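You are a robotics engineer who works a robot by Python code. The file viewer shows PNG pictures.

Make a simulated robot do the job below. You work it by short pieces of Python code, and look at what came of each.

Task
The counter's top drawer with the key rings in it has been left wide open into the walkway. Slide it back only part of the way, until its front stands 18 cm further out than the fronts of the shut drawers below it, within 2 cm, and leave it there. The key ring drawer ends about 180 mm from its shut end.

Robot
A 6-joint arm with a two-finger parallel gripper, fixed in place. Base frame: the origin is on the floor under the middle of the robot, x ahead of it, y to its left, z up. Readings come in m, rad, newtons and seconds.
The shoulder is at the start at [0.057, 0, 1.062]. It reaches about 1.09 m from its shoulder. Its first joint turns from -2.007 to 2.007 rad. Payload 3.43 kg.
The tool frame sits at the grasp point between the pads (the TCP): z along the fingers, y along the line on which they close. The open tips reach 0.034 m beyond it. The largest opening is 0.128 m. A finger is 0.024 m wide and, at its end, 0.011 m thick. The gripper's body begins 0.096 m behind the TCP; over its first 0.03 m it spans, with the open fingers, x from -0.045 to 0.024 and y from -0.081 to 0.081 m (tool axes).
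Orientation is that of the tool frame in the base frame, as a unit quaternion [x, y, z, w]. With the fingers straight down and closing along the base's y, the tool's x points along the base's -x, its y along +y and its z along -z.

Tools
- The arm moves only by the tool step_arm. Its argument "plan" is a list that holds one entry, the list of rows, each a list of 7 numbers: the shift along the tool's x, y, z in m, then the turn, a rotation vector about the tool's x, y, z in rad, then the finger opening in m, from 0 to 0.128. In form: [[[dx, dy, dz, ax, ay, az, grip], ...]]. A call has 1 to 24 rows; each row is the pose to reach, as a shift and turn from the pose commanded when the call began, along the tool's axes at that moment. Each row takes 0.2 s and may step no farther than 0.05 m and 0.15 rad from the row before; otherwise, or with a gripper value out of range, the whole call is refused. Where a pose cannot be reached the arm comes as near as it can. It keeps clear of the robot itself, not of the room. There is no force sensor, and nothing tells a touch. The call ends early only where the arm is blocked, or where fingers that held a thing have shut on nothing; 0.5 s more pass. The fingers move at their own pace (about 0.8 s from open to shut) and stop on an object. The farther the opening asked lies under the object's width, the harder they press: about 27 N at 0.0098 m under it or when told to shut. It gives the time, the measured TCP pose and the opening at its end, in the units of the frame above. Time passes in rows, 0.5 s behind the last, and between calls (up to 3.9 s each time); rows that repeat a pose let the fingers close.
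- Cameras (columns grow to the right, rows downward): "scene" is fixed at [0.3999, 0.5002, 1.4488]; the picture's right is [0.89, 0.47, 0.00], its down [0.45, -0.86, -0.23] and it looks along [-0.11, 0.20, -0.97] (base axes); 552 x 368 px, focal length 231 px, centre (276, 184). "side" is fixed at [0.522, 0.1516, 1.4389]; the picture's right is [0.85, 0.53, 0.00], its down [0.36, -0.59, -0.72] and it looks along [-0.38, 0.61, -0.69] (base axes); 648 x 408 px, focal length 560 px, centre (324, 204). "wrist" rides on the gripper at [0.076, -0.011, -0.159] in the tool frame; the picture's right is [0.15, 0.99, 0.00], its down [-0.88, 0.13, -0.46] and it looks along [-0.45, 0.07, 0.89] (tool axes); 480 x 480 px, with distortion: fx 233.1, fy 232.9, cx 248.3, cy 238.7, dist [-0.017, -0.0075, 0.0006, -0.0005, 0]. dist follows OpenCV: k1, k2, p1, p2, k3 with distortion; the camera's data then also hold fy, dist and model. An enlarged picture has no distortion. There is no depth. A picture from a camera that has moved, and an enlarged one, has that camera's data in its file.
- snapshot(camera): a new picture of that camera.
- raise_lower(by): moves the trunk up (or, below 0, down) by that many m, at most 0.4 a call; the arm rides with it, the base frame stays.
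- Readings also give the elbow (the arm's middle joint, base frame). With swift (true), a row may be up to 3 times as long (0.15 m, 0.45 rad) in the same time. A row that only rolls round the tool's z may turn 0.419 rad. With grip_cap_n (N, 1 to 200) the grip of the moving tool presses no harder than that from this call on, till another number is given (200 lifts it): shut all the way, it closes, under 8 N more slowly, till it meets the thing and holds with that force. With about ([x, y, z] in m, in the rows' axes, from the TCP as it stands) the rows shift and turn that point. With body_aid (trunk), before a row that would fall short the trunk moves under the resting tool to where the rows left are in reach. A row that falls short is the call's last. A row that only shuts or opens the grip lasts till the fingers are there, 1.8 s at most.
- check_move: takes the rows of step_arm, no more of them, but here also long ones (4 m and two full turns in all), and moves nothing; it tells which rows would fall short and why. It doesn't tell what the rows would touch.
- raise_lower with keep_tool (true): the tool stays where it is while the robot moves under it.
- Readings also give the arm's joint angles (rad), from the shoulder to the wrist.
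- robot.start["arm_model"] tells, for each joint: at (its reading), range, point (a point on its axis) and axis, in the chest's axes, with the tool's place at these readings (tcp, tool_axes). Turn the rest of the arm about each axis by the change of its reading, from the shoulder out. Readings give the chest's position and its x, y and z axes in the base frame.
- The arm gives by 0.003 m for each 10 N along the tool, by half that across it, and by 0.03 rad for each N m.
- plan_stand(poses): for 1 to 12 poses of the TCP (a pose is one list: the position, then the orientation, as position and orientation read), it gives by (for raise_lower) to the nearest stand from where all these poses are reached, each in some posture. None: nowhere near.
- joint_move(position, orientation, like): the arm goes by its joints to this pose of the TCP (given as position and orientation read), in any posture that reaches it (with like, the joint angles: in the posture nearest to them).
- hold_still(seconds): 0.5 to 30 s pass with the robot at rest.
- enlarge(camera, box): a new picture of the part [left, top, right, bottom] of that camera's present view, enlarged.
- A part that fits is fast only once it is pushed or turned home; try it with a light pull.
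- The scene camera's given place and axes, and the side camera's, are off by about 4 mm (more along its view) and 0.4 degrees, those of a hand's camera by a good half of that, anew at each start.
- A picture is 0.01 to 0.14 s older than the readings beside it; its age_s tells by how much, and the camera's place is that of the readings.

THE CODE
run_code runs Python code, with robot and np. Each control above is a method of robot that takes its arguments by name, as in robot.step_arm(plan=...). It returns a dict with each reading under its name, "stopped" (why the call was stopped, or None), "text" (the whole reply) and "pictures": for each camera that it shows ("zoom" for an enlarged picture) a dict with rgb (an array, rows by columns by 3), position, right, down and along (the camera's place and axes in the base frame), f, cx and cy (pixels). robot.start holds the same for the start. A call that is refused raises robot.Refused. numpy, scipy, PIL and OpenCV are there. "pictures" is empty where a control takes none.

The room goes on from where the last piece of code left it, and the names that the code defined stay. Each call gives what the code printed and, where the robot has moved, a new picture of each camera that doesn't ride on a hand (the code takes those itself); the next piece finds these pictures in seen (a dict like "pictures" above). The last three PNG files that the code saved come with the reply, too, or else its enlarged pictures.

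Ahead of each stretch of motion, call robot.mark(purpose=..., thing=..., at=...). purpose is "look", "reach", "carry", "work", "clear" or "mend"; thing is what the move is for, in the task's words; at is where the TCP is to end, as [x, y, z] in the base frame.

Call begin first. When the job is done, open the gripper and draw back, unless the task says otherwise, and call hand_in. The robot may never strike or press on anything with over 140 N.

Request:
begin()

```text
The code runs in /workdir/runs/start0.
time_s: 0.0
position: [0.1621, 0.462, 1.0123]
orientation: [0.001, 1.0, 0.0, 0.001]
opening: 0.1282
joint angles: [-1.346, 0.155, 0.0, 2.026, 0.0, 0.96, 1.346]
elbow: [0.0812, 0.103, 1.4726]
trunk travel left (down, up): [-0.577, 0.213]
chest position: [0.0562, -0.0005, 1.0617]
chest axes: [[1.0, 0.0004, 0.0], [-0.0004, 1.0, -0.0001], [0.0, 0.0001, 1.0]]
at 0 s; pictures: scene, side
```

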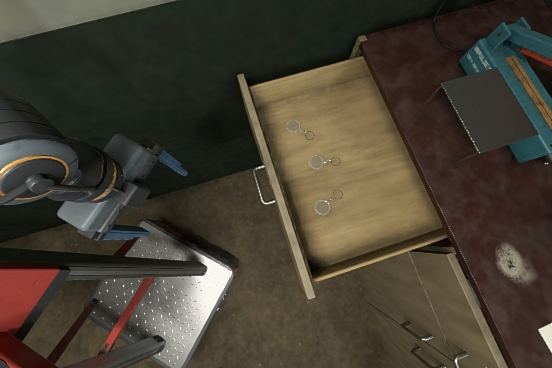

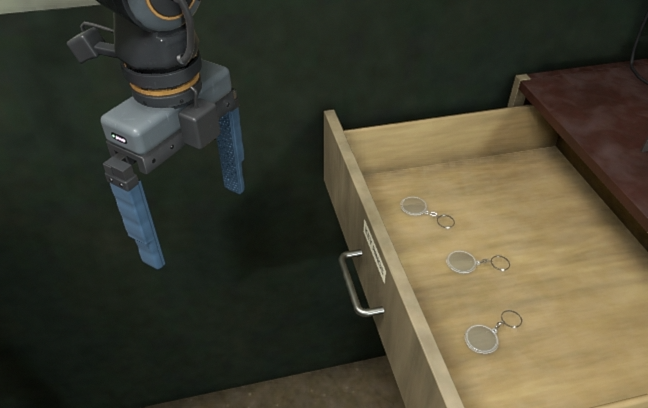

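```python
from PIL import Image
import json
s=robot.start
print(s.keys())
for k,p in s['pictures'].items():
    print(k,{a:b for a,b in p.items() if a!='rgb'})
    Image.fromarray(p['rgb']).resize((p['rgb'].shape[1]*2,p['rgb'].shape[0]*2),Image.LANCZOS).save(k+'0.png')
print(s['arm_model'])
w=robot.snapshot(camera='wrist')
print(w['text'])
p=w['pictures']['wrist']; print({a:b for a,b in p.items() if a!='rgb'})
Image.fromarray(p['rgb']).resize((960,960),Image.LANCZOS).save('wrist0.png')
W0=p
```

```text
dict_keys(['stopped', 'text', 'time_s', 'position', 'orientation', 'opening', 'joint angles', 'elbow', 'trunk travel left (down, up)', 'chest position', 'chest axes', 'pictures', 'arm_model'])
scene {'position': array([0.3999, 0.5002, 1.4488]), 'right': array([0.885 , 0.4657, 0.    ]), 'down': array([ 0.4533, -0.8615, -0.229 ]), 'along': array([-0.1066,  0.2026, -0.9734]), 'f': 231.2, 'cx': 276.0, 'cy': 184.0, 'age_s': 0.09}
wrist {'position': array([0.0868, 0.4507, 1.1737]), 'right': array([-1.471e-01,  9.891e-01,  2.000e-04]), 'down': array([0.8806, 0.1308, 0.4554]), 'along': array([ 0.4505,  0.0671, -0.8902]), 'f': 233.1, 'cx': 248.3, 'cy': 238.7, 'fy': 232.9, 'dist': array([-0.017 , -0.0075,  0.0006, -0.0005,  0.    ]), 'model': 'radial', 'age_s': 0.036}
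side {'position': array([0.522 , 0.1516, 1.4389]), 'right': array([0.849 , 0.5285, 0.    ]), 'down': array([ 0.3646, -0.5858, -0.7238]), 'along': array([-0.3825,  0.6145, -0.69  ]), 'f': 560.5, 'cx': 324.0, 'cy': 204.0, 'age_s': 0.064}
{'at': [-1.34565, 0.15603, 0.0, 2.02633, 0.0, 0.95941, 1.34513], 'range': [[-1.95477, 1.95477], [-0.31416, 2.70526], [0.0, 0.0], [0.03491, 2.56563], [-2.86234, 2.86234], [-2.00713, 2.00713], [-3.00197, 3.00197]], 'point': [[0.0, -0.0001, -0.0999], [0.0, -0.0001, 0.0001], [0.0044, 0.019, 0.1246], [0.0236, 0.103, 0.4086], [0.0535, 0.2332, 0.3651], [0.1057, 0.4612, 0.2012], [0.1057, 0.4612, 0.1312]], 'axis': [[0.0, 0.0001, -1.0], [-0.9748, 0.2233, 0.0], [0.0, 0.0, 0.0], [-0.9748, 0.2233, 0.0], [0.1828, 0.7982, -0.574], [-0.9748, 0.2233, 0.0], [0.0, 0.0, -1.0]], 'slides': [False, False, False, False, False, False, False], 'tcp': [0.1057, 0.4612, -0.0498], 'tool_axes': [[-1.0, -0.0004, 0.0], [-0.0004, 1.0, 0.0], [0.0, 0.0, -1.0]]}
taken
{'position': array([0.0868, 0.4507, 1.1737]), 'right': array([-1.471e-01,  9.891e-01,  2.000e-04]), 'down': array([0.8806, 0.1308, 0.4554]), 'along': array([ 0.4505,  0.0671, -0.8902]), 'f': 233.1, 'cx': 248.3, 'cy': 238.7, 'fy': 232.9, 'dist': array([-0.017 , -0.0075,  0.0006, -0.0005,  0.    ]), 'model': 'radial', 'age_s': 0.036}
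at 0 s; pictures: scene0.png, side0.png, wrist0.png
```

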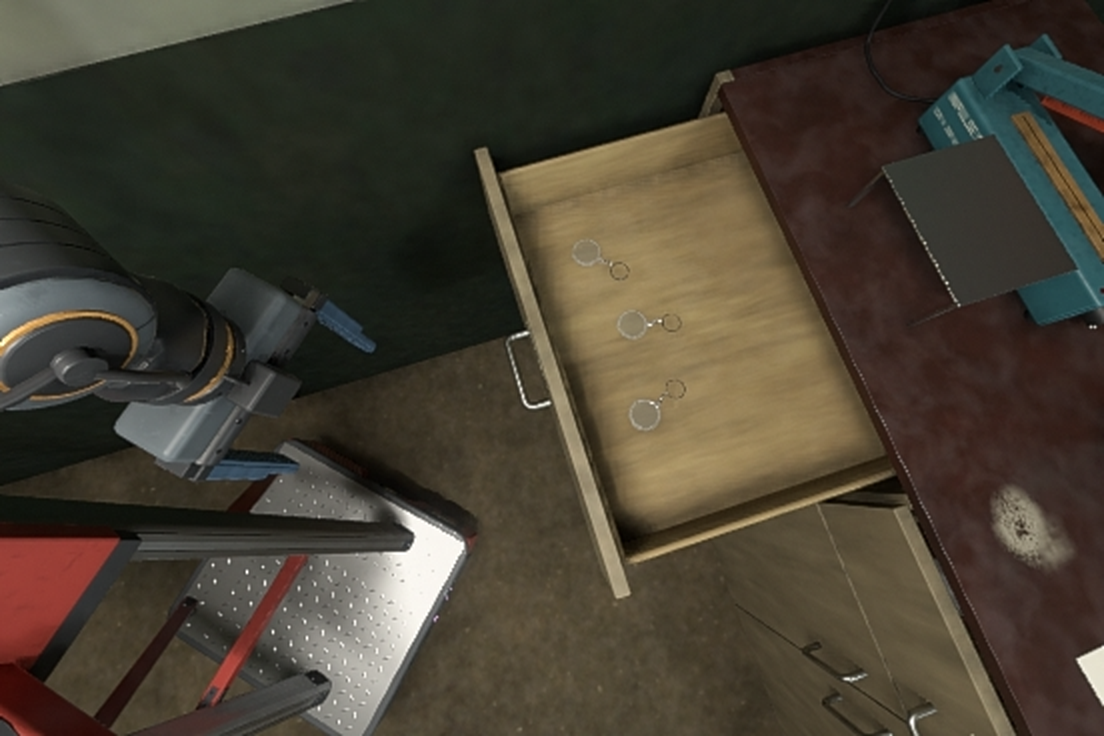

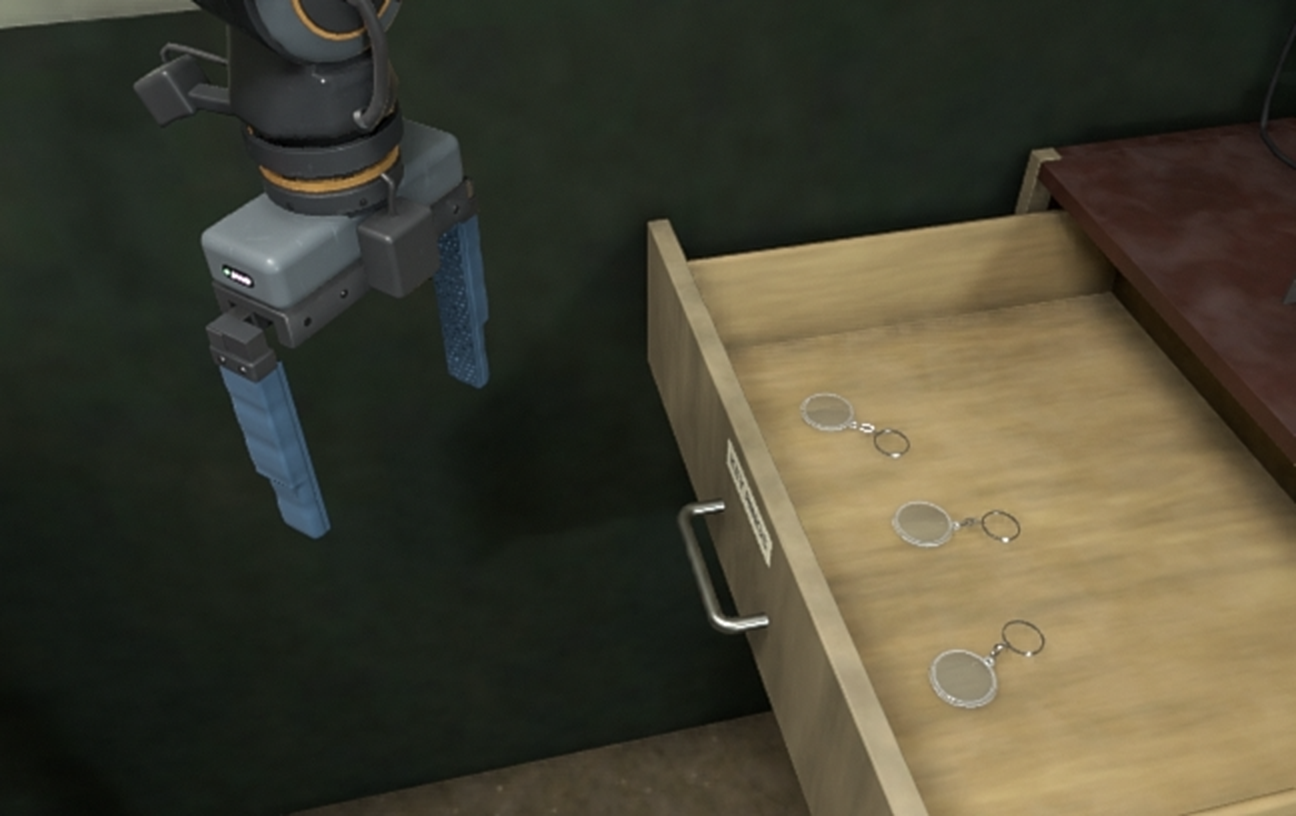

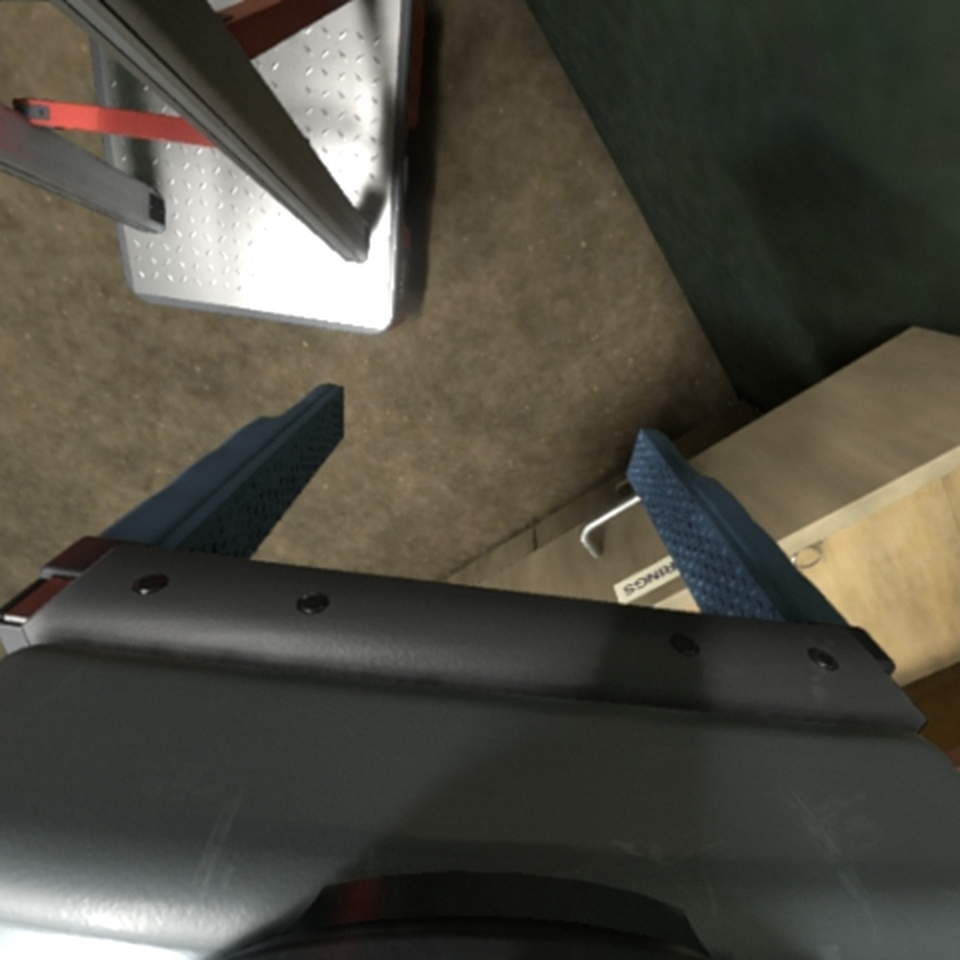

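```python
Z={}
def zoom(name,cam,box,save=True):
    r=robot.enlarge(camera=cam,box=box)
    p=r['pictures']['zoom']; Z[name]=p
    print(name,p['rgb'].shape,{a:b for a,b in p.items() if a!='rgb'})
    if save: Image.fromarray(p['rgb']).save(name+'.png')
    return p
zoom('sc_a','scene',[220,55,330,145])
zoom('sc_b','scene',[230,140,350,230])
zoom('sc_c','scene',[310,15,410,95])
```

```text
sc_a (368, 552, 3) {'position': array([0.3999, 0.5002, 1.4488]), 'right': array([0.885 , 0.4657, 0.    ]), 'down': array([ 0.4533, -0.8615, -0.229 ]), 'along': array([-0.1066,  0.2026, -0.9734]), 'f': 945.2, 'cx': 280.1, 'cy': 527.5, 'age_s': 0.09}
sc_b (368, 552, 3) {'position': array([0.3999, 0.5002, 1.4488]), 'right': array([0.885 , 0.4657, 0.    ]), 'down': array([ 0.4533, -0.8615, -0.229 ]), 'along': array([-0.1066,  0.2026, -0.9734]), 'f': 945.2, 'cx': 218.8, 'cy': 179.9, 'age_s': 0.09}
sc_c (368, 552, 3) {'position': array([0.3999, 0.5002, 1.4488]), 'right': array([0.885 , 0.4657, 0.    ]), 'down': array([ 0.4533, -0.8615, -0.229 ]), 'along': array([-0.1066,  0.2026, -0.9734]), 'f': 1063.3, 'cx': -110.4, 'cy': 777.4, 'age_s': 0.09}
at 0 s; pictures: sc_a.png, sc_b.png, sc_c.png
```

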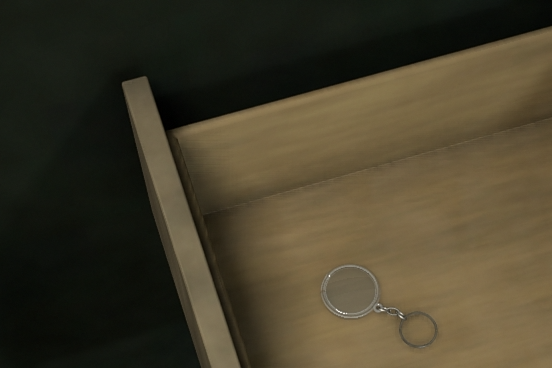

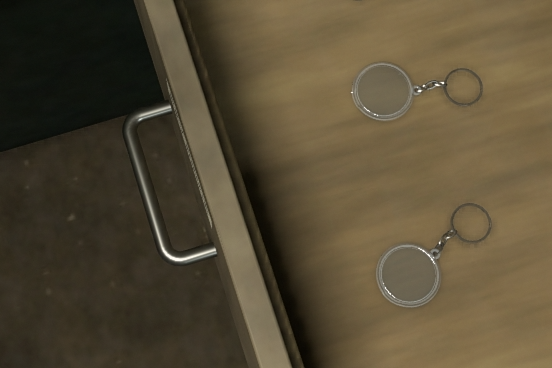

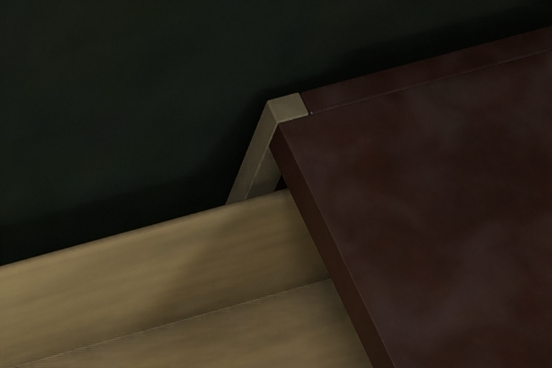

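```python
zoom('sc_d','scene',[275,240,375,315])
zoom('sc_e','scene',[390,205,490,290])
zoom('sc_f','scene',[350,240,530,368])
```

```text
sc_d (368, 552, 3) {'position': array([0.3999, 0.5002, 1.4488]), 'right': array([0.885 , 0.4657, 0.    ]), 'down': array([ 0.4533, -0.8615, -0.229 ]), 'along': array([-0.1066,  0.2026, -0.9734]), 'f': 1134.2, 'cx': 35.6, 'cy': -274.8, 'age_s': 0.09}
sc_e (368, 552, 3) {'position': array([0.3999, 0.5002, 1.4488]), 'right': array([0.885 , 0.4657, 0.    ]), 'down': array([ 0.4533, -0.8615, -0.229 ]), 'along': array([-0.1066,  0.2026, -0.9734]), 'f': 1000.8, 'cx': -434.0, 'cy': -90.9, 'age_s': 0.09}
sc_f (368, 552, 3) {'position': array([0.3999, 0.5002, 1.4488]), 'right': array([0.885 , 0.4657, 0.    ]), 'down': array([ 0.4533, -0.8615, -0.229 ]), 'along': array([-0.1066,  0.2026, -0.9734]), 'f': 664.6, 'cx': -195.5, 'cy': -161.0, 'age_s': 0.09}
at 0 s; pictures: sc_d.png, sc_e.png, sc_f.png
```

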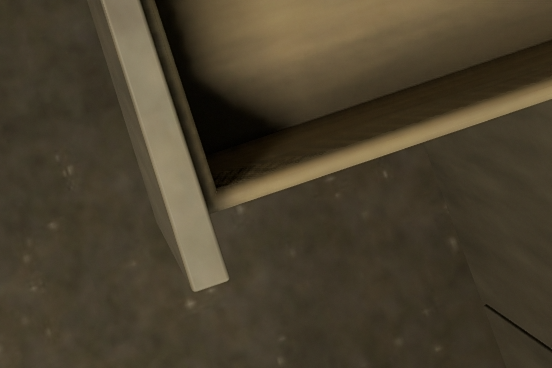

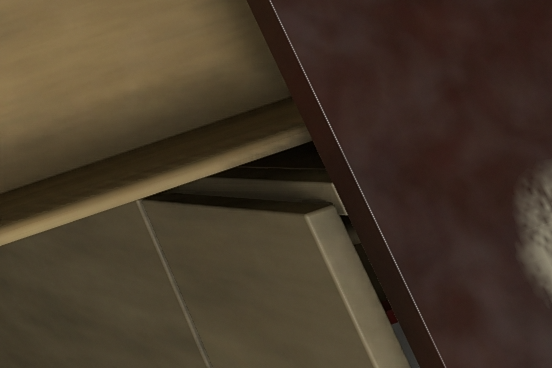

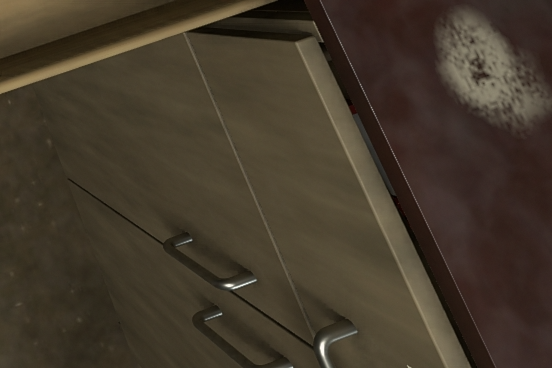

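```python
zoom('si_a','side',[290,90,430,200])
zoom('si_b','side',[310,210,450,330])
zoom('si_c','side',[470,55,600,160])
```

```text
si_a (408, 648, 3) {'position': array([0.522 , 0.1516, 1.4389]), 'right': array([0.849 , 0.5285, 0.    ]), 'down': array([ 0.3646, -0.5858, -0.7238]), 'along': array([-0.3825,  0.6145, -0.69  ]), 'f': 2078.9, 'cx': 190.5, 'cy': 422.8, 'age_s': 0.064}
si_b (408, 648, 3) {'position': array([0.522 , 0.1516, 1.4389]), 'right': array([0.849 , 0.5285, 0.    ]), 'down': array([ 0.3646, -0.5858, -0.7238]), 'along': array([-0.3825,  0.6145, -0.69  ]), 'f': 1905.7, 'cx': 133.6, 'cy': -20.4, 'age_s': 0.064}
si_c (408, 648, 3) {'position': array([0.522 , 0.1516, 1.4389]), 'right': array([0.849 , 0.5285, 0.    ]), 'down': array([ 0.3646, -0.5858, -0.7238]), 'along': array([-0.3825,  0.6145, -0.69  ]), 'f': 2177.9, 'cx': -495.9, 'cy': 579.0, 'age_s': 0.064}
at 0 s; pictures: si_a.png, si_b.png, si_c.png
```

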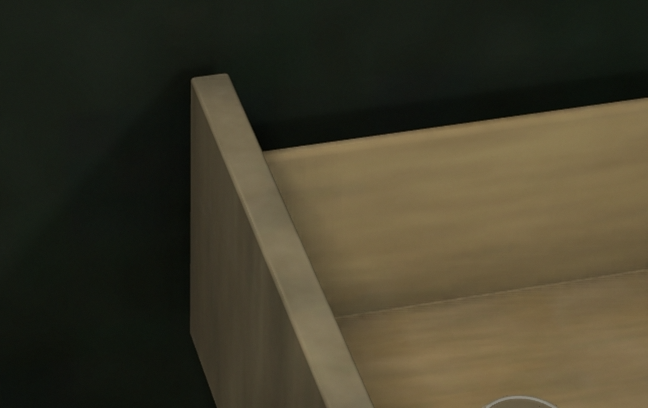

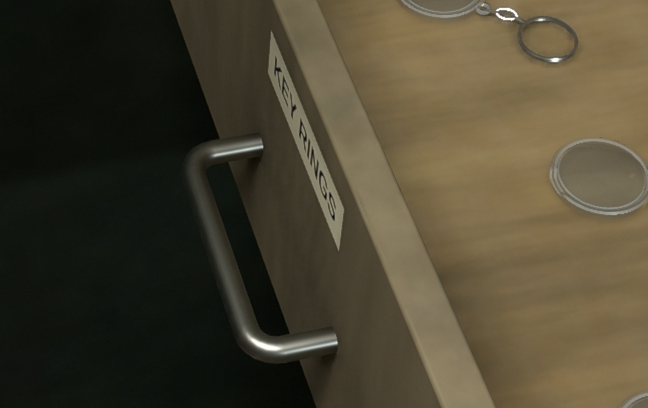

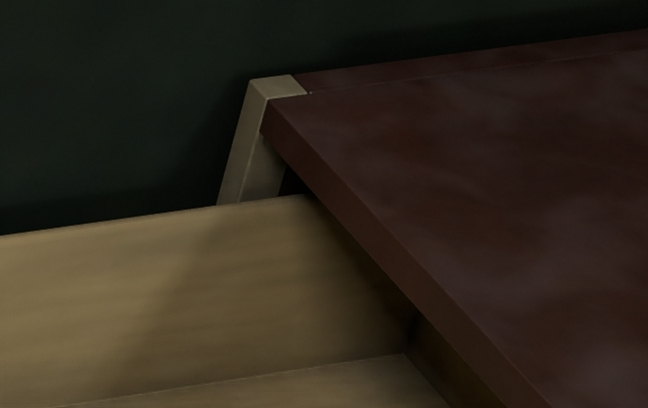

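```python
import cv2
np.set_printoptions(precision=4,suppress=True)
def ray(p,u,v):
    if 'dist' in p and p.get('dist') is not None:
        K=np.array([[p['f'],0,p['cx']],[0,p.get('fy',p['f']),p['cy']],[0,0,1]])
        x,y=cv2.undistortPoints(np.array([[[u,v]]],float),K,np.array(p['dist'],float))[0,0]
    else:
        x=(u-p['cx'])/p['f']; y=(v-p['cy'])/p['f']
    d=p['right']*x+p['down']*y+p['along']
    return np.array(p['position']),d/np.linalg.norm(d)
def tri(*obs):
    A=np.zeros((3,3));b=np.zeros(3);R=[]
    for p,u,v in obs:
        if isinstance(p,str): p=Z[p]
        o,d=ray(p,u,v);M=np.eye(3)-np.outer(d,d);A+=M;b+=M@o;R.append((o,M))
    X=np.linalg.solve(A,b)
    return X,[round(float(np.linalg.norm(M@(X-o))),4) for o,M in R]
def onz(p,u,v,z):
    if isinstance(p,str): p=Z[p]
    o,d=ray(p,u,v);return o+d*(z-o[2])/d[2]
def onplane(p,u,v,n,c):
    if isinstance(p,str): p=Z[p]
    o,d=ray(p,u,v);return o+d*(c-n@o)/(n@d)
def proj(p,X):
    if isinstance(p,str): p=Z[p]
    d=np.array(X)-p['position'];z=d@p['along']
    return np.array([p['cx']+p['f']*(d@p['right'])/z,p['cy']+p['f']*(d@p['down'])/z])
print('front far outer',tri(('sc_a',122,82),('si_a',191,77)))
print('front far inner',tri(('sc_a',146.5,76),('si_a',228,73)))
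print('post outer far',tri(('sc_c',267.5,100),('si_c',249.5,79)))
print('post inner far',tri(('sc_c',299,92.5),('si_c',291,74)))
print('post inner near',tri(('sc_c',309,114.5),('si_c',308,93.5)))
print('counter corner',tri(('sc_c',278,123),('si_c',268,99)))
print('counter corner low',tri(('sc_c',269,147),('si_c',260,130)))
print('handle far foot',tri(('sc_b',171,107),('si_b',261,145)))
print('handle near foot',tri(('sc_b',215,250),('si_b',335,340)))
print('handle far corner',tri(('sc_b',131,122),('si_b',198,159)))
print('handle near corner',tri(('sc_b',172,256),('si_b',257,345)))
print('ring2',tri(('sc_b',463,87),('si_b',548,39)))
print('fob2',tri(('sc_b',382.5,91.5),('si_b',601,176)))
```

```text
front far outer (array([0.0914, 0.8472, 0.8824]), [0.0019, 0.0019])
front far inner (array([0.1042, 0.8593, 0.8824]), [0.0018, 0.0018])
post outer far (array([0.3447, 1.1017, 0.9047]), [0.0023, 0.0023])
post inner far (array([0.36  , 1.1152, 0.9054]), [0.0021, 0.0021])
post inner near (array([0.3717, 1.1038, 0.9045]), [0.0022, 0.0022])
counter corner (array([0.3573, 1.0895, 0.9043]), [0.0021, 0.0021])
counter corner low (array([0.3583, 1.0856, 0.8901]), [0.0021, 0.0021])
handle far foot (array([0.2697, 0.6692, 0.789 ]), [0.0016, 0.0016])
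handle near foot (array([0.3478, 0.5907, 0.7907]), [0.0013, 0.0013])
handle far corner (array([0.2502, 0.6453, 0.7909]), [0.0013, 0.0013])
handle near corner (array([0.3221, 0.5728, 0.7892]), [0.0022, 0.0022])
ring2 (array([0.412 , 0.7076, 0.911 ]), [0.0376, 0.0376])
fob2 (array([0.4013, 0.7651, 0.7539]), [0.0019, 0.0019])
at 0 s; pictures: none, as the robot has not moved
```

```python
zt=0.8824
A=onz('sc_a',122,82,zt); B=onz('sc_d',193,292,zt); B2=onz('sc_d',230,280,zt)
print(A,B,B2,np.linalg.norm(A-B))
t=(B-A)/np.linalg.norm(B-A); n=np.array([-t[1],t[0],0]); print(t,n,np.degrees(np.arctan2(n[1],n[0])))
def tn(X): return np.array([t@X,n@X,X[2]])
print('A',tn(A),'B',tn(B),'B2',tn(B2))
for nm,p,u,v,z in [('nb outer','sc_e',305,214,zt),('nb inner','sc_e',333,205,zt),('nb outer2','sc_e',377,367,zt),('nb outer3','sc_f',446,367,zt),('nb inner3','sc_f',470,367,zt),
   ('counter','sc_c',278,123,.9045),('counter','sc_e',270,0,.9045),('counter','sc_e',445,367,.9045),('counter','sc_f',495,367,.9045),('post','sc_c',267.5,100,.9045),('post in','sc_c',299,92.5,.9045),
   ('side near','sc_d',215,211,.86),('side near','sc_e',311,140,.86),('side far','sc_a',166,130,.86),('side far','sc_c',287,188,.86)]:
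    print(nm,tn(onz(p,u,v,z)))
for o in [(('sc_b',171,107),('si_b',261,145)),(('sc_b',215,250),('si_b',335,340)),(('sc_b',131,122),('si_b',198,159)),(('sc_b',172,256),('si_b',257,345)),(('sc_c',278,123),('si_c',268,99)),(('sc_a',122,82),('si_a',191,77))]:
    print(tn(tri(*o)[0]))
zoom('w_a','wrist',[200,170,400,320])
zoom('sc_g','scene',[420,235,510,295])
zoom('sc_h','scene',[0,190,270,368])
```

```text
[0.0934 0.8475 0.8824] [0.5263 0.4152 0.8824] [0.5391 0.4277 0.8824] 0.611808039047298
[ 0.7075 -0.7067  0.    ] [0.7067 0.7075 0.    ] 45.032131768203136
A [-0.5329  0.6657  0.8824] B [0.0789 0.6657 0.8824] B2 [0.0792 0.6836 0.8824]
nb outer [0.0836 1.0085 0.8824]
nb inner [0.0839 1.0251 0.8824]
nb outer2 [0.1645 1.0092 0.8824]
nb outer3 [0.3249 1.0091 0.8824]
nb inner3 [0.3301 1.026  0.8824]
counter [-0.5166  1.0254  0.9045]
counter [-0.0296  1.0271  0.9045]
counter [0.1655 1.0275 0.9045]
counter [0.3198 1.0277 0.9045]
post [-0.5344  1.0256  0.9045]
post in [-0.5339  1.0464  0.9045]
side near [0.0539 0.6888 0.86  ]
side near [0.0539 1.0451 0.86  ]
side far [-0.5038  0.6864  0.86  ]
side far [-0.5038  1.0436  0.86  ]
[-0.2821  0.664   0.789 ]
[-0.1714  0.6637  0.7907]
[-0.279   0.6333  0.7909]
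[-0.1769  0.6329  0.7892]
[-0.5172  1.0234  0.9043]
[-0.5341  0.664   0.8824]
w_a (480, 480, 3) {'position': array([0.0868, 0.4507, 1.1737]), 'right': array([-0.1471,  0.9891,  0.0002]), 'down': array([0.8806, 0.1308, 0.4554]), 'along': array([ 0.4505,  0.0671, -0.8902]), 'f': 553.8, 'cx': 114.9, 'cy': 224.9, 'age_s': 0.036}
sc_g (368, 552, 3) {'position': array([0.3999, 0.5002, 1.4488]), 'right': array([0.885 , 0.4657, 0.    ]), 'down': array([ 0.4533, -0.8615, -0.229 ]), 'along': array([-0.1066,  0.2026, -0.9734]), 'f': 1417.8, 'cx': -883.2, 'cy': -312.8, 'age_s': 0.09}
sc_h (368, 552, 3) {'position': array([0.3999, 0.5002, 1.4488]), 'right': array([0.885 , 0.4657, 0.    ]), 'down': array([ 0.4533, -0.8615, -0.229 ]), 'along': array([-0.1066,  0.2026, -0.9734]), 'f': 472.6, 'cx': 564.3, 'cy': -8.2, 'age_s': 0.09}
at 0 s; pictures: w_a.png, sc_g.png, sc_h.png
```

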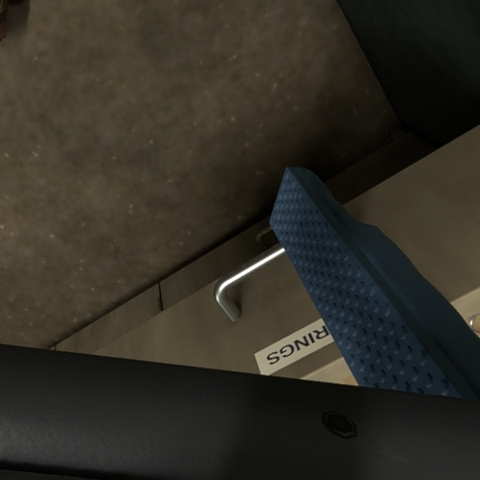

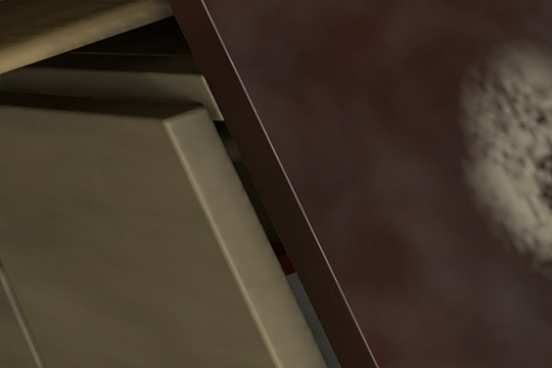

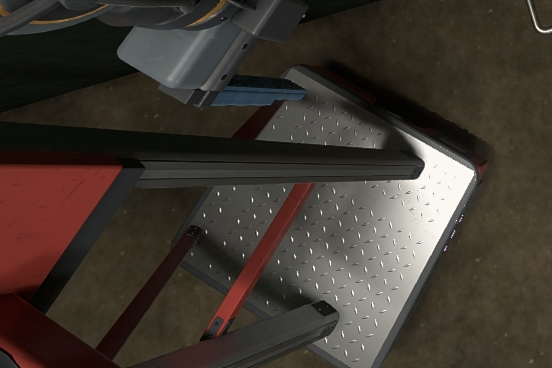

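```python
from scipy.spatial.transform import Rotation as Rot, Slerp
from scipy.optimize import least_squares
am=s['arm_model']; ch=np.array(s['chest position']); CA=np.array(s['chest axes']).T
def fk(q):
    R=np.eye(3);p=np.zeros(3)
    for i in range(7):
        ax=np.array(am['axis'][i])
        if np.linalg.norm(ax)<.5: continue
        Ri=Rot.from_rotvec(ax/np.linalg.norm(ax)*(q[i]-am['at'][i])).as_matrix();pt=np.array(am['point'][i])
        p=p+R@(pt-Ri@pt);R=R@Ri
    return ch+CA@(p+R@np.array(am['tcp'])),CA@R@np.array(am['tool_axes']).T
idx=[0,1,3,4,5,6]
def ik(P,R,q0):
    def f(x):
        q=np.zeros(7);q[idx]=x;p,r=fk(q)
        return np.r_[p-P,0.3*Rot.from_matrix(r@R.T).as_rotvec()]
    r=least_squares(f,np.array(q0)[idx]);q=np.zeros(7);q[idx]=r.x;return q,np.linalg.norm(r.fun)
up=np.array([0,0,1.])
def W(a,b,z): return t*a+n*b+up*z
def Rt(a):
    a=np.radians(a);z=n*np.cos(a)-up*np.sin(a);y=n*np.sin(a)+up*np.cos(a);return np.c_[np.cross(y,z),y,z]
P0=np.array(s['position']);R0=Rot.from_quat(s['orientation']).as_matrix()
bar=W(-0.227,0.633,0.790)
for a in (20,30,40,60,75):
    R=Rt(a);G=bar-R[:,2]*0.021;Pre=G-R[:,2]*0.06
    sl=Slerp([0,1],Rot.from_matrix([R0,R]));q=np.array(am['at']);print('tilt',a)
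    for u in np.linspace(0,1,21):
        q,e=ik(P0+(Pre-P0)*u,sl(u).as_matrix(),q)
        if round(u*20)%5==0: print(' ',round(u,2),q,round(e,4))
    for X in (G,G+n*0.08,G+n*0.163,G+n*0.163-R[:,2]*0.1):
        q,e=ik(X,R,q);print('  w',q,round(e,4))
print(tri(('sc_b',215,250),('si_b',335,340),('w_a',236,317)), tn(tri(('sc_b',215,250),('si_b',335,340),('w_a',236,317))[0]))
print(tn(tri(('si_b',339,251),('w_a',254.5,353))[0]),tri(('si_b',339,251),('w_a',254.5,353))[1])
```

```text
tilt 20
  0.0 [-1.3465  0.158   0.      2.0226 -0.0024  0.9607  1.3501] 0.0
  0.25 [-1.3634  0.145   0.      2.2145 -0.1805  0.4874  1.6844] 0.0
  0.5 [-1.4104  0.2442  0.      2.3627 -1.7642  0.2396  3.4638] 0.0
  0.75 [-1.4787  0.4864  0.      2.4055 -2.4241  0.7266  4.3912] 0.0
  1.0 [-1.5446  0.8095  0.      2.2966 -2.3733  1.196   4.686 ] 0.0
  w [-1.4544  0.8816  0.      2.165  -2.4484  1.1478  4.6476] 0.0
  w [-1.3543  0.9235  0.      1.9863 -2.5101  1.03    4.5674] 0.0
  w [-1.2755  0.9906  0.      1.7703 -2.5389  0.8948  4.4862] 0.0
  w [-1.3664  0.8371  0.      2.0446 -2.4866  1.0093  4.5448] 0.0
tilt 30
  0.0 [-1.3465  0.158   0.      2.0226 -0.0024  0.9607  1.3501] 0.0
  0.25 [-1.3554  0.1581  0.      2.1778 -0.1368  0.5511  1.6434] 0.0
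  0.5 [-1.3897  0.2378  0.      2.3016 -1.095   0.2225  2.7891] 0.0
  0.75 [-1.4438  0.4195  0.      2.3527 -2.273   0.5088  4.2041] 0.0
  1.0 [-1.5031  0.6781  0.      2.2949 -2.3471  0.9242  4.5734] 0.0
  w [-1.4266  0.784   0.      2.1636 -2.4167  0.8964  4.5641] 0.0
  w [-1.3333  0.8416  0.      1.9759 -2.4472  0.782   4.4746] 0.0
  w [-1.2594  0.9233  0.      1.7507 -2.4345  0.6539  4.3673] 0.0
  w [-1.3369  0.729   0.      2.0169 -2.3925  0.7291  4.4043] 0.0
tilt 40
  0.0 [-1.3465  0.158   0.      2.0226 -0.0024  0.9607  1.3501] 0.0
  0.25 [-1.347   0.1741  0.      2.1397 -0.1022  0.6142  1.6101] 0.0
  0.5 [-1.3679  0.2443  0.      2.2341 -0.5845  0.2928  2.2729] 0.0
  0.75 [-1.406   0.3822  0.      2.2795 -1.9204  0.3279  3.8214] 0.0
  1.0 [-1.4526  0.5797  0.      2.251  -2.2419  0.6499  4.3941] 0.0
  w [-1.3919  0.7098  0.      2.1298 -2.3245  0.6419  4.4252] 0.0
  w [-1.3068  0.7838  0.      1.9315 -2.2972  0.5356  4.2968] 0.0
  w [-1.239   0.8813  0.      1.6944 -2.1846  0.4231  4.103 ] 0.0
  w [-1.301   0.662   0.      1.9382 -2.1366  0.4637  4.1081] 0.0
tilt 60
  0.0 [-1.3465  0.158   0.      2.0226 -0.0024  0.9607  1.3501] 0.0
  0.25 [-1.3293  0.2144  0.      2.0603 -0.051   0.7374  1.5585] 0.0
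  0.5 [-1.3245  0.2911  0.      2.084  -0.1794  0.5212  1.856 ] 0.0
  0.75 [-1.3303  0.3907  0.      2.085  -0.514   0.3457  2.3713] 0.0
  1.0 [-1.344   0.5122  0.      2.0549 -1.1623  0.2928  3.2128] 0.0
  w [-1.314   0.6517  0.      1.9748 -1.3715  0.2601  3.4035] 0.0
  w [-1.2468  0.7563  0.      1.7498 -0.9657  0.2739  2.9249] 0.0
  w [-1.1921  0.8866  0.      1.4758 -0.6115  0.3515  2.5097] 0.0
  w [-1.2235  0.6695  0.      1.6433 -0.5677  0.4053  2.486 ] 0.0
tilt 75
  0.0 [-1.3465  0.158   0.      2.0226 -0.0024  0.9607  1.3501] 0.0
  0.25 [-1.316   0.2509  0.      1.9989 -0.0233  0.8266  1.5281] 0.0
  0.5 [-1.294   0.3504  0.      1.9613 -0.0647  0.7038  1.7327] 0.0
  0.75 [-1.2792  0.4564  0.      1.9075 -0.136   0.5984  1.9727] 0.0
  1.0 [-1.27    0.5685  0.      1.8347 -0.2456  0.5186  2.2553] 0.0
  w [-1.2577  0.6882  0.      1.7962 -0.281   0.4382  2.2846] 0.0
  w [-1.2025  0.814   0.      1.5412 -0.2001  0.5552  2.1457] 0.0
  w [-1.1569  0.9757  0.      1.2151 -0.1443  0.7114  2.0401] 0.0
  w [-1.1701  0.7973  0.      1.3028 -0.1353  0.8028  2.0376] 0.0
(array([0.3486, 0.5905, 0.7944]), [0.0008, 0.0026, 0.0023]) [-0.1707  0.6641  0.7944]
[-0.1765  0.6626  0.8459] [0.0019, 0.0019]
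at 0 s; pictures: none, as the robot has not moved
```

```python
Pc=P0.copy();Rc=R0.copy()
def rows(poses):
    out=[]
    for P,R,g in poses:
        out.append([float(x) for x in np.r_[Rc.T@(P-Pc),Rot.from_matrix(Rc.T@R).as_rotvec(),g]])
    return out
def go(poses,**kw):
    global Pc,Rc
    r=robot.step_arm(plan=[rows(poses)],**kw)
    Pc,Rc=poses[-1][0].copy(),poses[-1][1].copy()
    print(r['text']);print('stopped',r['stopped'],'tn',tn(np.array(r['position'])),'cmd',tn(Pc))
    return r
def ease(N): 
    u=np.arange(1,N+1)/N;return 3*u**2-2*u**3
RG=Rt(75);bar=W(-0.227,0.6328,0.7905)
G=bar-RG[:,2]*0.020-RG[:,1]*0.001;Pre=G-RG[:,2]*0.045
C=Pre-RG[:,2]*0.09
sl=Slerp([0,1],Rot.from_matrix([R0,RG]))
reach=[((1-u)**2*P0+2*u*(1-u)*C+u*u*Pre,sl(min(1,u/0.95)).as_matrix(),0.128+(0.024-0.128)*min(1,u/0.6)) for u in ease(14)]
rr=np.array(rows(reach));print(np.linalg.norm(np.diff(rr[:,:3],axis=0),axis=1).max(),np.linalg.norm(np.diff(rr[:,3:6],axis=0),axis=1).max())
for P,R,g in reach: print(tn(P),tn(P+R[:,2]*.034+R[:,1]*(g/2+.011)),round(g,3))
print(robot.check_move(plan=[rows(reach+[(G,RG,.024),(G+n*.163,RG,.024),(G+n*.163-RG[:,2]*.06,RG,.024),(G+n*.10-RG[:,2]*.17,RG,.024)])])['text'])
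```

```text
0.026985580398612354 0.09219470891824422
[-0.2123  0.4458  1.0102] [-0.2636  0.4988  0.9765] 0.125
[-0.2134  0.4577  1.0042] [-0.2608  0.5102  0.9713] 0.118
[-0.2152  0.4751  0.995 ] [-0.2565  0.5263  0.9631] 0.108
[-0.2172  0.496   0.983 ] [-0.2514  0.5448  0.9522] 0.094
[-0.2194  0.5183  0.9689] [-0.2458  0.5634  0.9389] 0.077
[-0.2214  0.5401  0.9531] [-0.2403  0.5801  0.9237] 0.06
[-0.2232  0.56    0.9363] [-0.2355  0.5939  0.907 ] 0.041
[-0.2246  0.577   0.9192] [-0.2319  0.6044  0.8895] 0.024
[-0.2257  0.5906  0.9025] [-0.2309  0.6194  0.8736] 0.024
[-0.2264  0.6008  0.8869] [-0.2296  0.6305  0.8588] 0.024
[-0.2268  0.6077  0.8734] [-0.2283  0.6382  0.8459] 0.024
[-0.227   0.612   0.8626] [-0.2271  0.643   0.8357] 0.024
[-0.227   0.6143  0.8556] [-0.227   0.6453  0.8287] 0.024
[-0.227  0.615  0.853] [-0.227   0.646   0.8261] 0.024
every row is in reach
at 0 s; pictures: scene, side
```

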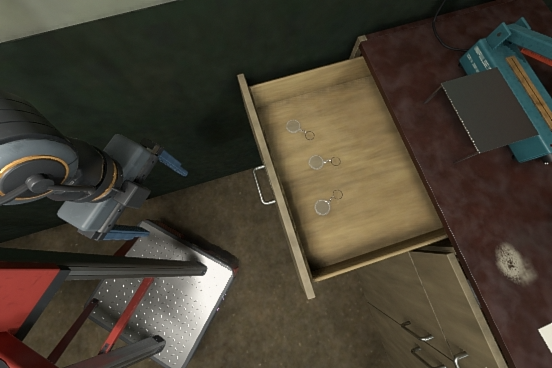

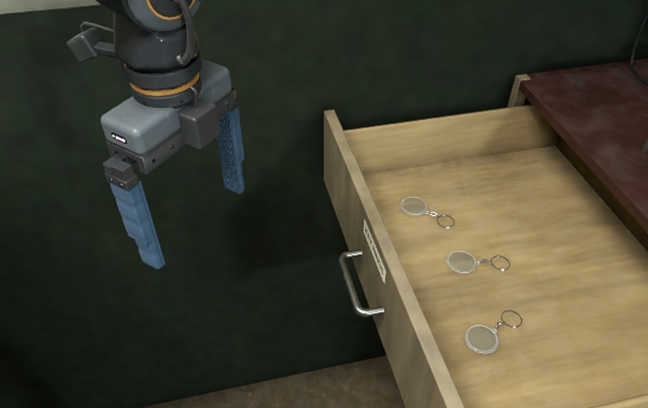

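```python
robot.mark(purpose='reach',thing='handle of the key ring drawer',at=[float(x) for x in G])
r=go(reach)
p=robot.snapshot(camera='wrist')['pictures']['wrist'];Z['w1']=p
Image.fromarray(p['rgb']).resize((960,960),Image.LANCZOS).save('wrist1.png')
zoom('w1z','wrist',[170,130,350,310])
zoom('si1z','side',[280,180,440,330])
```

```text
time_s: 3.3
position: [0.2745, 0.5938, 0.8523]
orientation: [0.378, 0.917, 0.118, 0.05]
opening: 0.0244
joint angles: [-1.267, 0.597, 0.0, 1.833, -0.25, 0.496, 2.255]
elbow: [0.1397, 0.258, 1.3879]
joints allow a turn about the tool's z of: [0.698, -5.236]
trunk travel left (down, up): [-0.577, 0.213]
chest position: [0.0562, -0.0005, 1.0617]
chest axes: [[1.0, 0.0, 0.0], [0.0, 1.0, -0.0001], [0.0, 0.0001, 1.0]]
stopped None tn [-0.2254  0.6141  0.8523] cmd [-0.227  0.615  0.853]
w1z (480, 480, 3) {'position': array([0.1848, 0.6127, 1.0039]), 'right': array([0.5693, 0.7829, 0.2509]), 'down': array([ 0.6318, -0.6119,  0.4757]), 'along': array([ 0.5259, -0.1123, -0.843 ]), 'f': 616.1, 'cx': 208.4, 'cy': 290.3, 'age_s': 0.039}
si1z (408, 648, 3) {'position': array([0.522 , 0.1516, 1.4389]), 'right': array([0.849 , 0.5285, 0.    ]), 'down': array([ 0.3646, -0.5858, -0.7238]), 'along': array([-0.3825,  0.6145, -0.69  ]), 'f': 1524.5, 'cx': 226.1, 'cy': 65.3, 'age_s': 0.1}
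at 3 s; pictures: scene, side, wrist1.png, w1z.png, si1z.png
```

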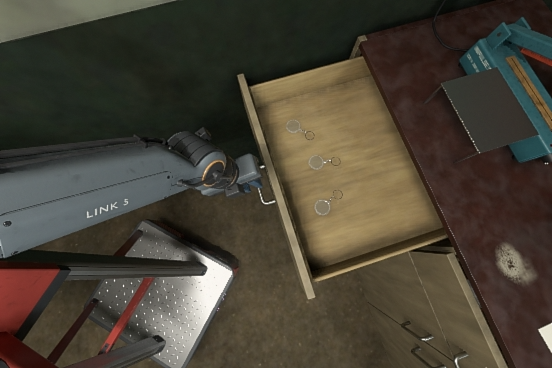

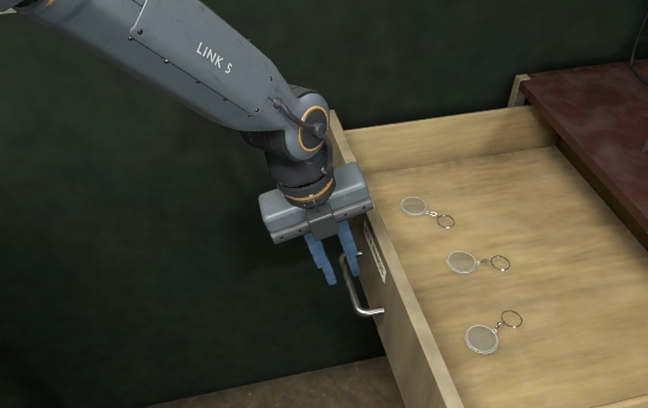

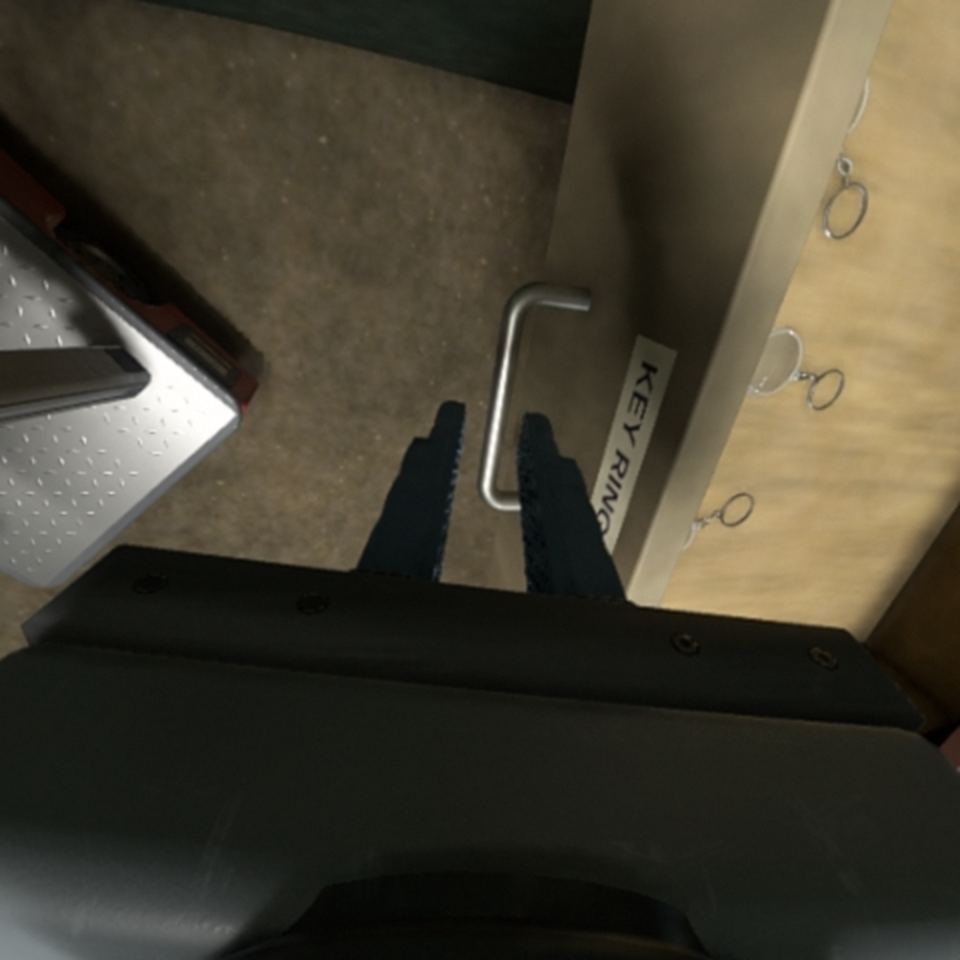

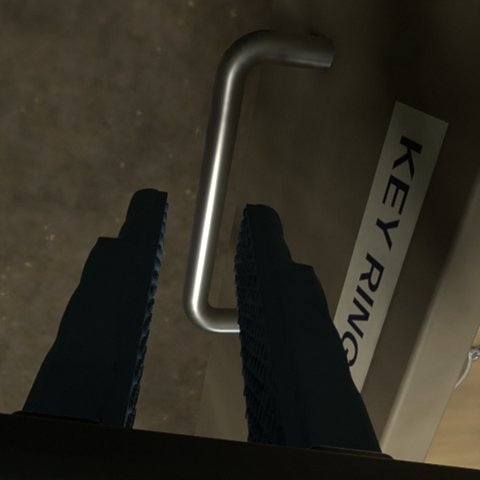

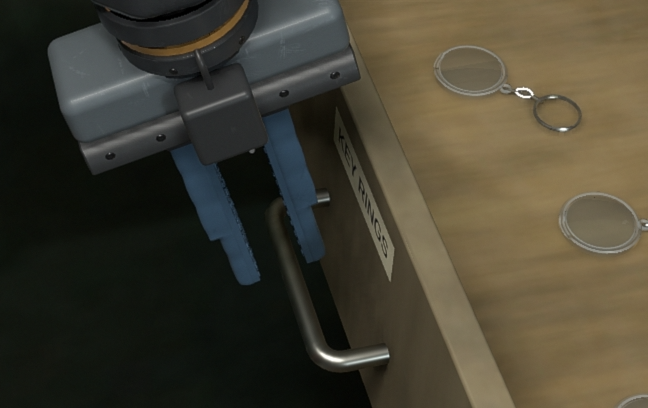

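```python
Pm=np.array(r['position']);Rm=Rot.from_quat(r['orientation']).as_matrix()
for sy in (-1,1):
    print('tip',proj('w1z',Pm+Rm@np.array([.010,sy*.0122,.034])),proj('si1z',Pm+Rm@np.array([-.010,sy*.0122,.034])))
X,e=tri(('sc_b',171,107),('si_b',261,145),('w1z',333,53));print('far foot',tn(X),e)
X,e=tri(('si_b',271.5,31),('w1z',448,123));print('label',tn(X),e)
for z in (.788,.7905,.794):
    for uv in [(230,100),(211,205),(199,280),(333,53)]:
        X=onz('w1z',*uv,z);print(z,uv,tn(X),Rm.T@(X-Pm))
```

```text
tip [170.7264 199.5546] [270.2271 275.3237]
tip [244.0262 209.975 ] [314.678  259.4755]
far foot [-0.2827  0.6656  0.7901] [0.0017, 0.0032, 0.0038]
label [-0.278   0.6635  0.8689] [0.0021, 0.0021]
0.788 (230, 100) [-0.2639  0.6348  0.788 ] [0.0385 0.0038 0.0674]
0.788 (211, 205) [-0.224   0.6341  0.788 ] [-0.0013  0.003   0.0673]
0.788 (199, 280) [-0.1914  0.6342  0.788 ] [-0.034   0.0029  0.0673]
0.788 (333, 53) [-0.284   0.6704  0.788 ] [0.0586 0.0383 0.0764]
0.7905 (230, 100) [-0.2643  0.634   0.7905] [0.039  0.0037 0.0648]
0.7905 (211, 205) [-0.2249  0.6333  0.7905] [-0.0004  0.0028  0.0646]
0.7905 (199, 280) [-0.1926  0.6333  0.7905] [-0.0327  0.0028  0.0647]
0.7905 (333, 53) [-0.2843  0.6692  0.7905] [0.0588 0.0377 0.0737]
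0.794 (230, 100) [-0.2649  0.6329  0.794 ] [0.0396 0.0035 0.0611]
0.794 (211, 205) [-0.2262  0.6321  0.794 ] [0.0008 0.0026 0.061 ]
0.794 (199, 280) [-0.1944  0.6322  0.794 ] [-0.0309  0.0026  0.061 ]
0.794 (333, 53) [-0.2846  0.6675  0.794 ] [0.0591 0.037  0.0698]
at 3 s; pictures: none, as the robot has not moved
```

```python
G=Pre+RG[:,2]*0.046+RG[:,1]*0.0025
robot.mark(purpose='reach',thing='handle of the key ring drawer',at=[float(x) for x in G])
r=go([(Pre+(G-Pre)*u,RG,0.024) for u in ease(5)]+[(G,RG,0.0)])
zoom('w2z','wrist',[170,130,350,310])
zoom('si2z','side',[280,200,440,350])
zoom('sc_d2','scene',[275,240,375,315])
```

```text
time_s: 5.5
position: [0.2849, 0.6059, 0.8092]
orientation: [0.375, 0.918, 0.119, 0.045]
opening: 0.0107
joint angles: [-1.253, 0.691, 0.0, 1.791, -0.257, 0.438, 2.25]
elbow: [0.1533, 0.2828, 1.3593]
joints allow a turn about the tool's z of: [0.698, -5.236]
trunk travel left (down, up): [-0.577, 0.213]
chest position: [0.0562, -0.0004, 1.0617]
chest axes: [[1.0, 0.0001, 0.0], [-0.0001, 1.0, -0.0001], [0.0, 0.0001, 1.0]]
stopped None tn [-0.2266  0.63    0.8092] cmd [-0.227   0.6293  0.8092]
w2z (480, 480, 3) {'position': array([0.1938, 0.6233, 0.9622]), 'right': array([0.5662, 0.7849, 0.2517]), 'down': array([ 0.6374, -0.6106,  0.4699]), 'along': array([ 0.5225, -0.1056, -0.846 ]), 'f': 616.1, 'cx': 208.4, 'cy': 290.3, 'age_s': 0.024}
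si2z (408, 648, 3) {'position': array([0.522 , 0.1516, 1.4389]), 'right': array([0.849 , 0.5285, 0.    ]), 'down': array([ 0.3646, -0.5858, -0.7238]), 'along': array([-0.3825,  0.6145, -0.69  ]), 'f': 1524.5, 'cx': 226.1, 'cy': 10.9, 'age_s': 0.052}
sc_d2 (368, 552, 3) {'position': array([0.3999, 0.5002, 1.4488]), 'right': array([0.885 , 0.4657, 0.    ]), 'down': array([ 0.4533, -0.8615, -0.229 ]), 'along': array([-0.1066,  0.2026, -0.9734]), 'f': 1134.2, 'cx': 35.6, 'cy': -274.8, 'age_s': 0.078}
at 5 s; pictures: scene, side, w2z.png, si2z.png, sc_d2.png
```

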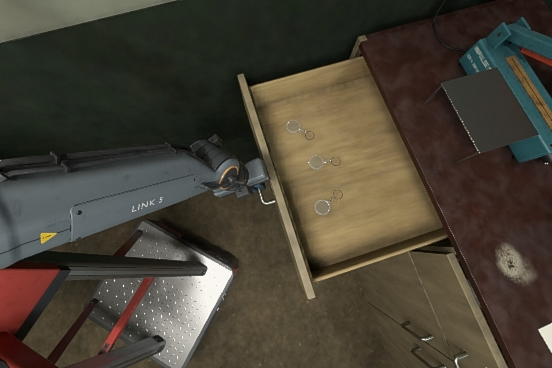

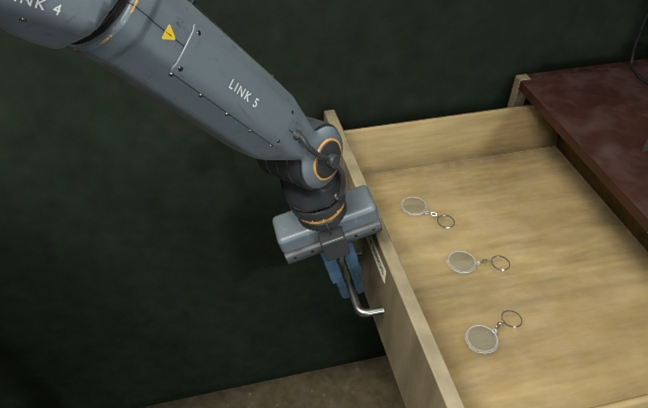

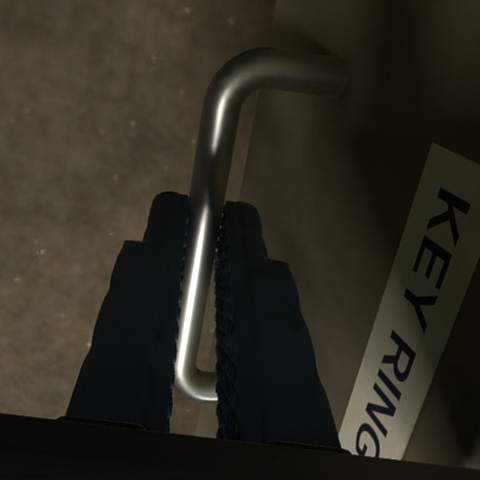

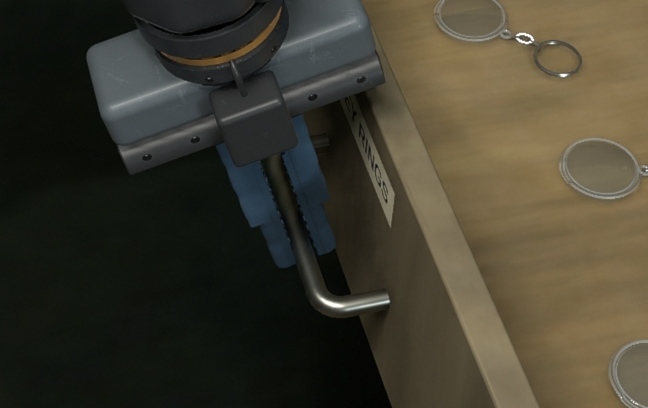

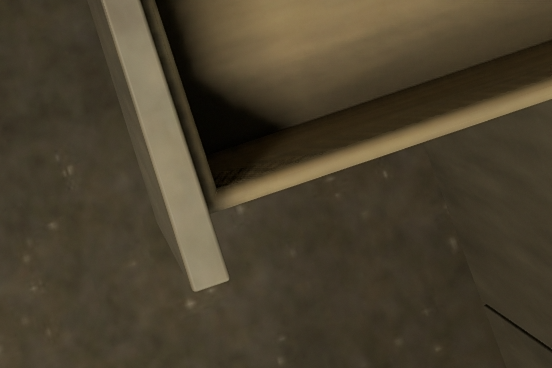

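```python
E=G+n*0.164
robot.mark(purpose='work',thing='key ring drawer',at=[float(x) for x in E])
r=go([(G+(E-G)*u,RG,0.0) for u in ease(15)])
p=robot.snapshot(camera='wrist')['pictures']['wrist'];Z['w3']=p
Image.fromarray(p['rgb']).resize((960,960),Image.LANCZOS).save('wrist3.png')
zoom('sc3','scene',[360,215,480,295])
zoom('si3','side',[400,50,560,150])
```

```text
time_s: 8.7
position: [0.3994, 0.722, 0.8094]
orientation: [0.375, 0.918, 0.12, 0.05]
opening: 0.0107
joint angles: [-1.157, 0.983, 0.0, 1.206, -0.141, 0.716, 2.028]
elbow: [0.2061, 0.3414, 1.2633]
joints allow a turn about the tool's z of: [0.873, -5.061]
trunk travel left (down, up): [-0.577, 0.213]
chest position: [0.0562, -0.0007, 1.0617]
chest axes: [[1.0, -0.0002, 0.0001], [0.0002, 1.0, 0.0001], [-0.0001, -0.0001, 1.0]]
stopped None tn [-0.2277  0.7931  0.8094] cmd [-0.227   0.7933  0.8092]
sc3 (368, 552, 3) {'position': array([0.3999, 0.5002, 1.4488]), 'right': array([0.885 , 0.4657, 0.    ]), 'down': array([ 0.4533, -0.8615, -0.229 ]), 'along': array([-0.1066,  0.2026, -0.9734]), 'f': 1063.3, 'cx': -386.4, 'cy': -142.6, 'age_s': 0.074}
si3 (408, 648, 3) {'position': array([0.522 , 0.1516, 1.4389]), 'right': array([0.849 , 0.5285, 0.    ]), 'down': array([ 0.3646, -0.5858, -0.7238]), 'along': array([-0.3825,  0.6145, -0.69  ]), 'f': 2270.0, 'cx': -307.8, 'cy': 625.2, 'age_s': 0.048}
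at 9 s; pictures: scene, side, wrist3.png, sc3.png, si3.png
```

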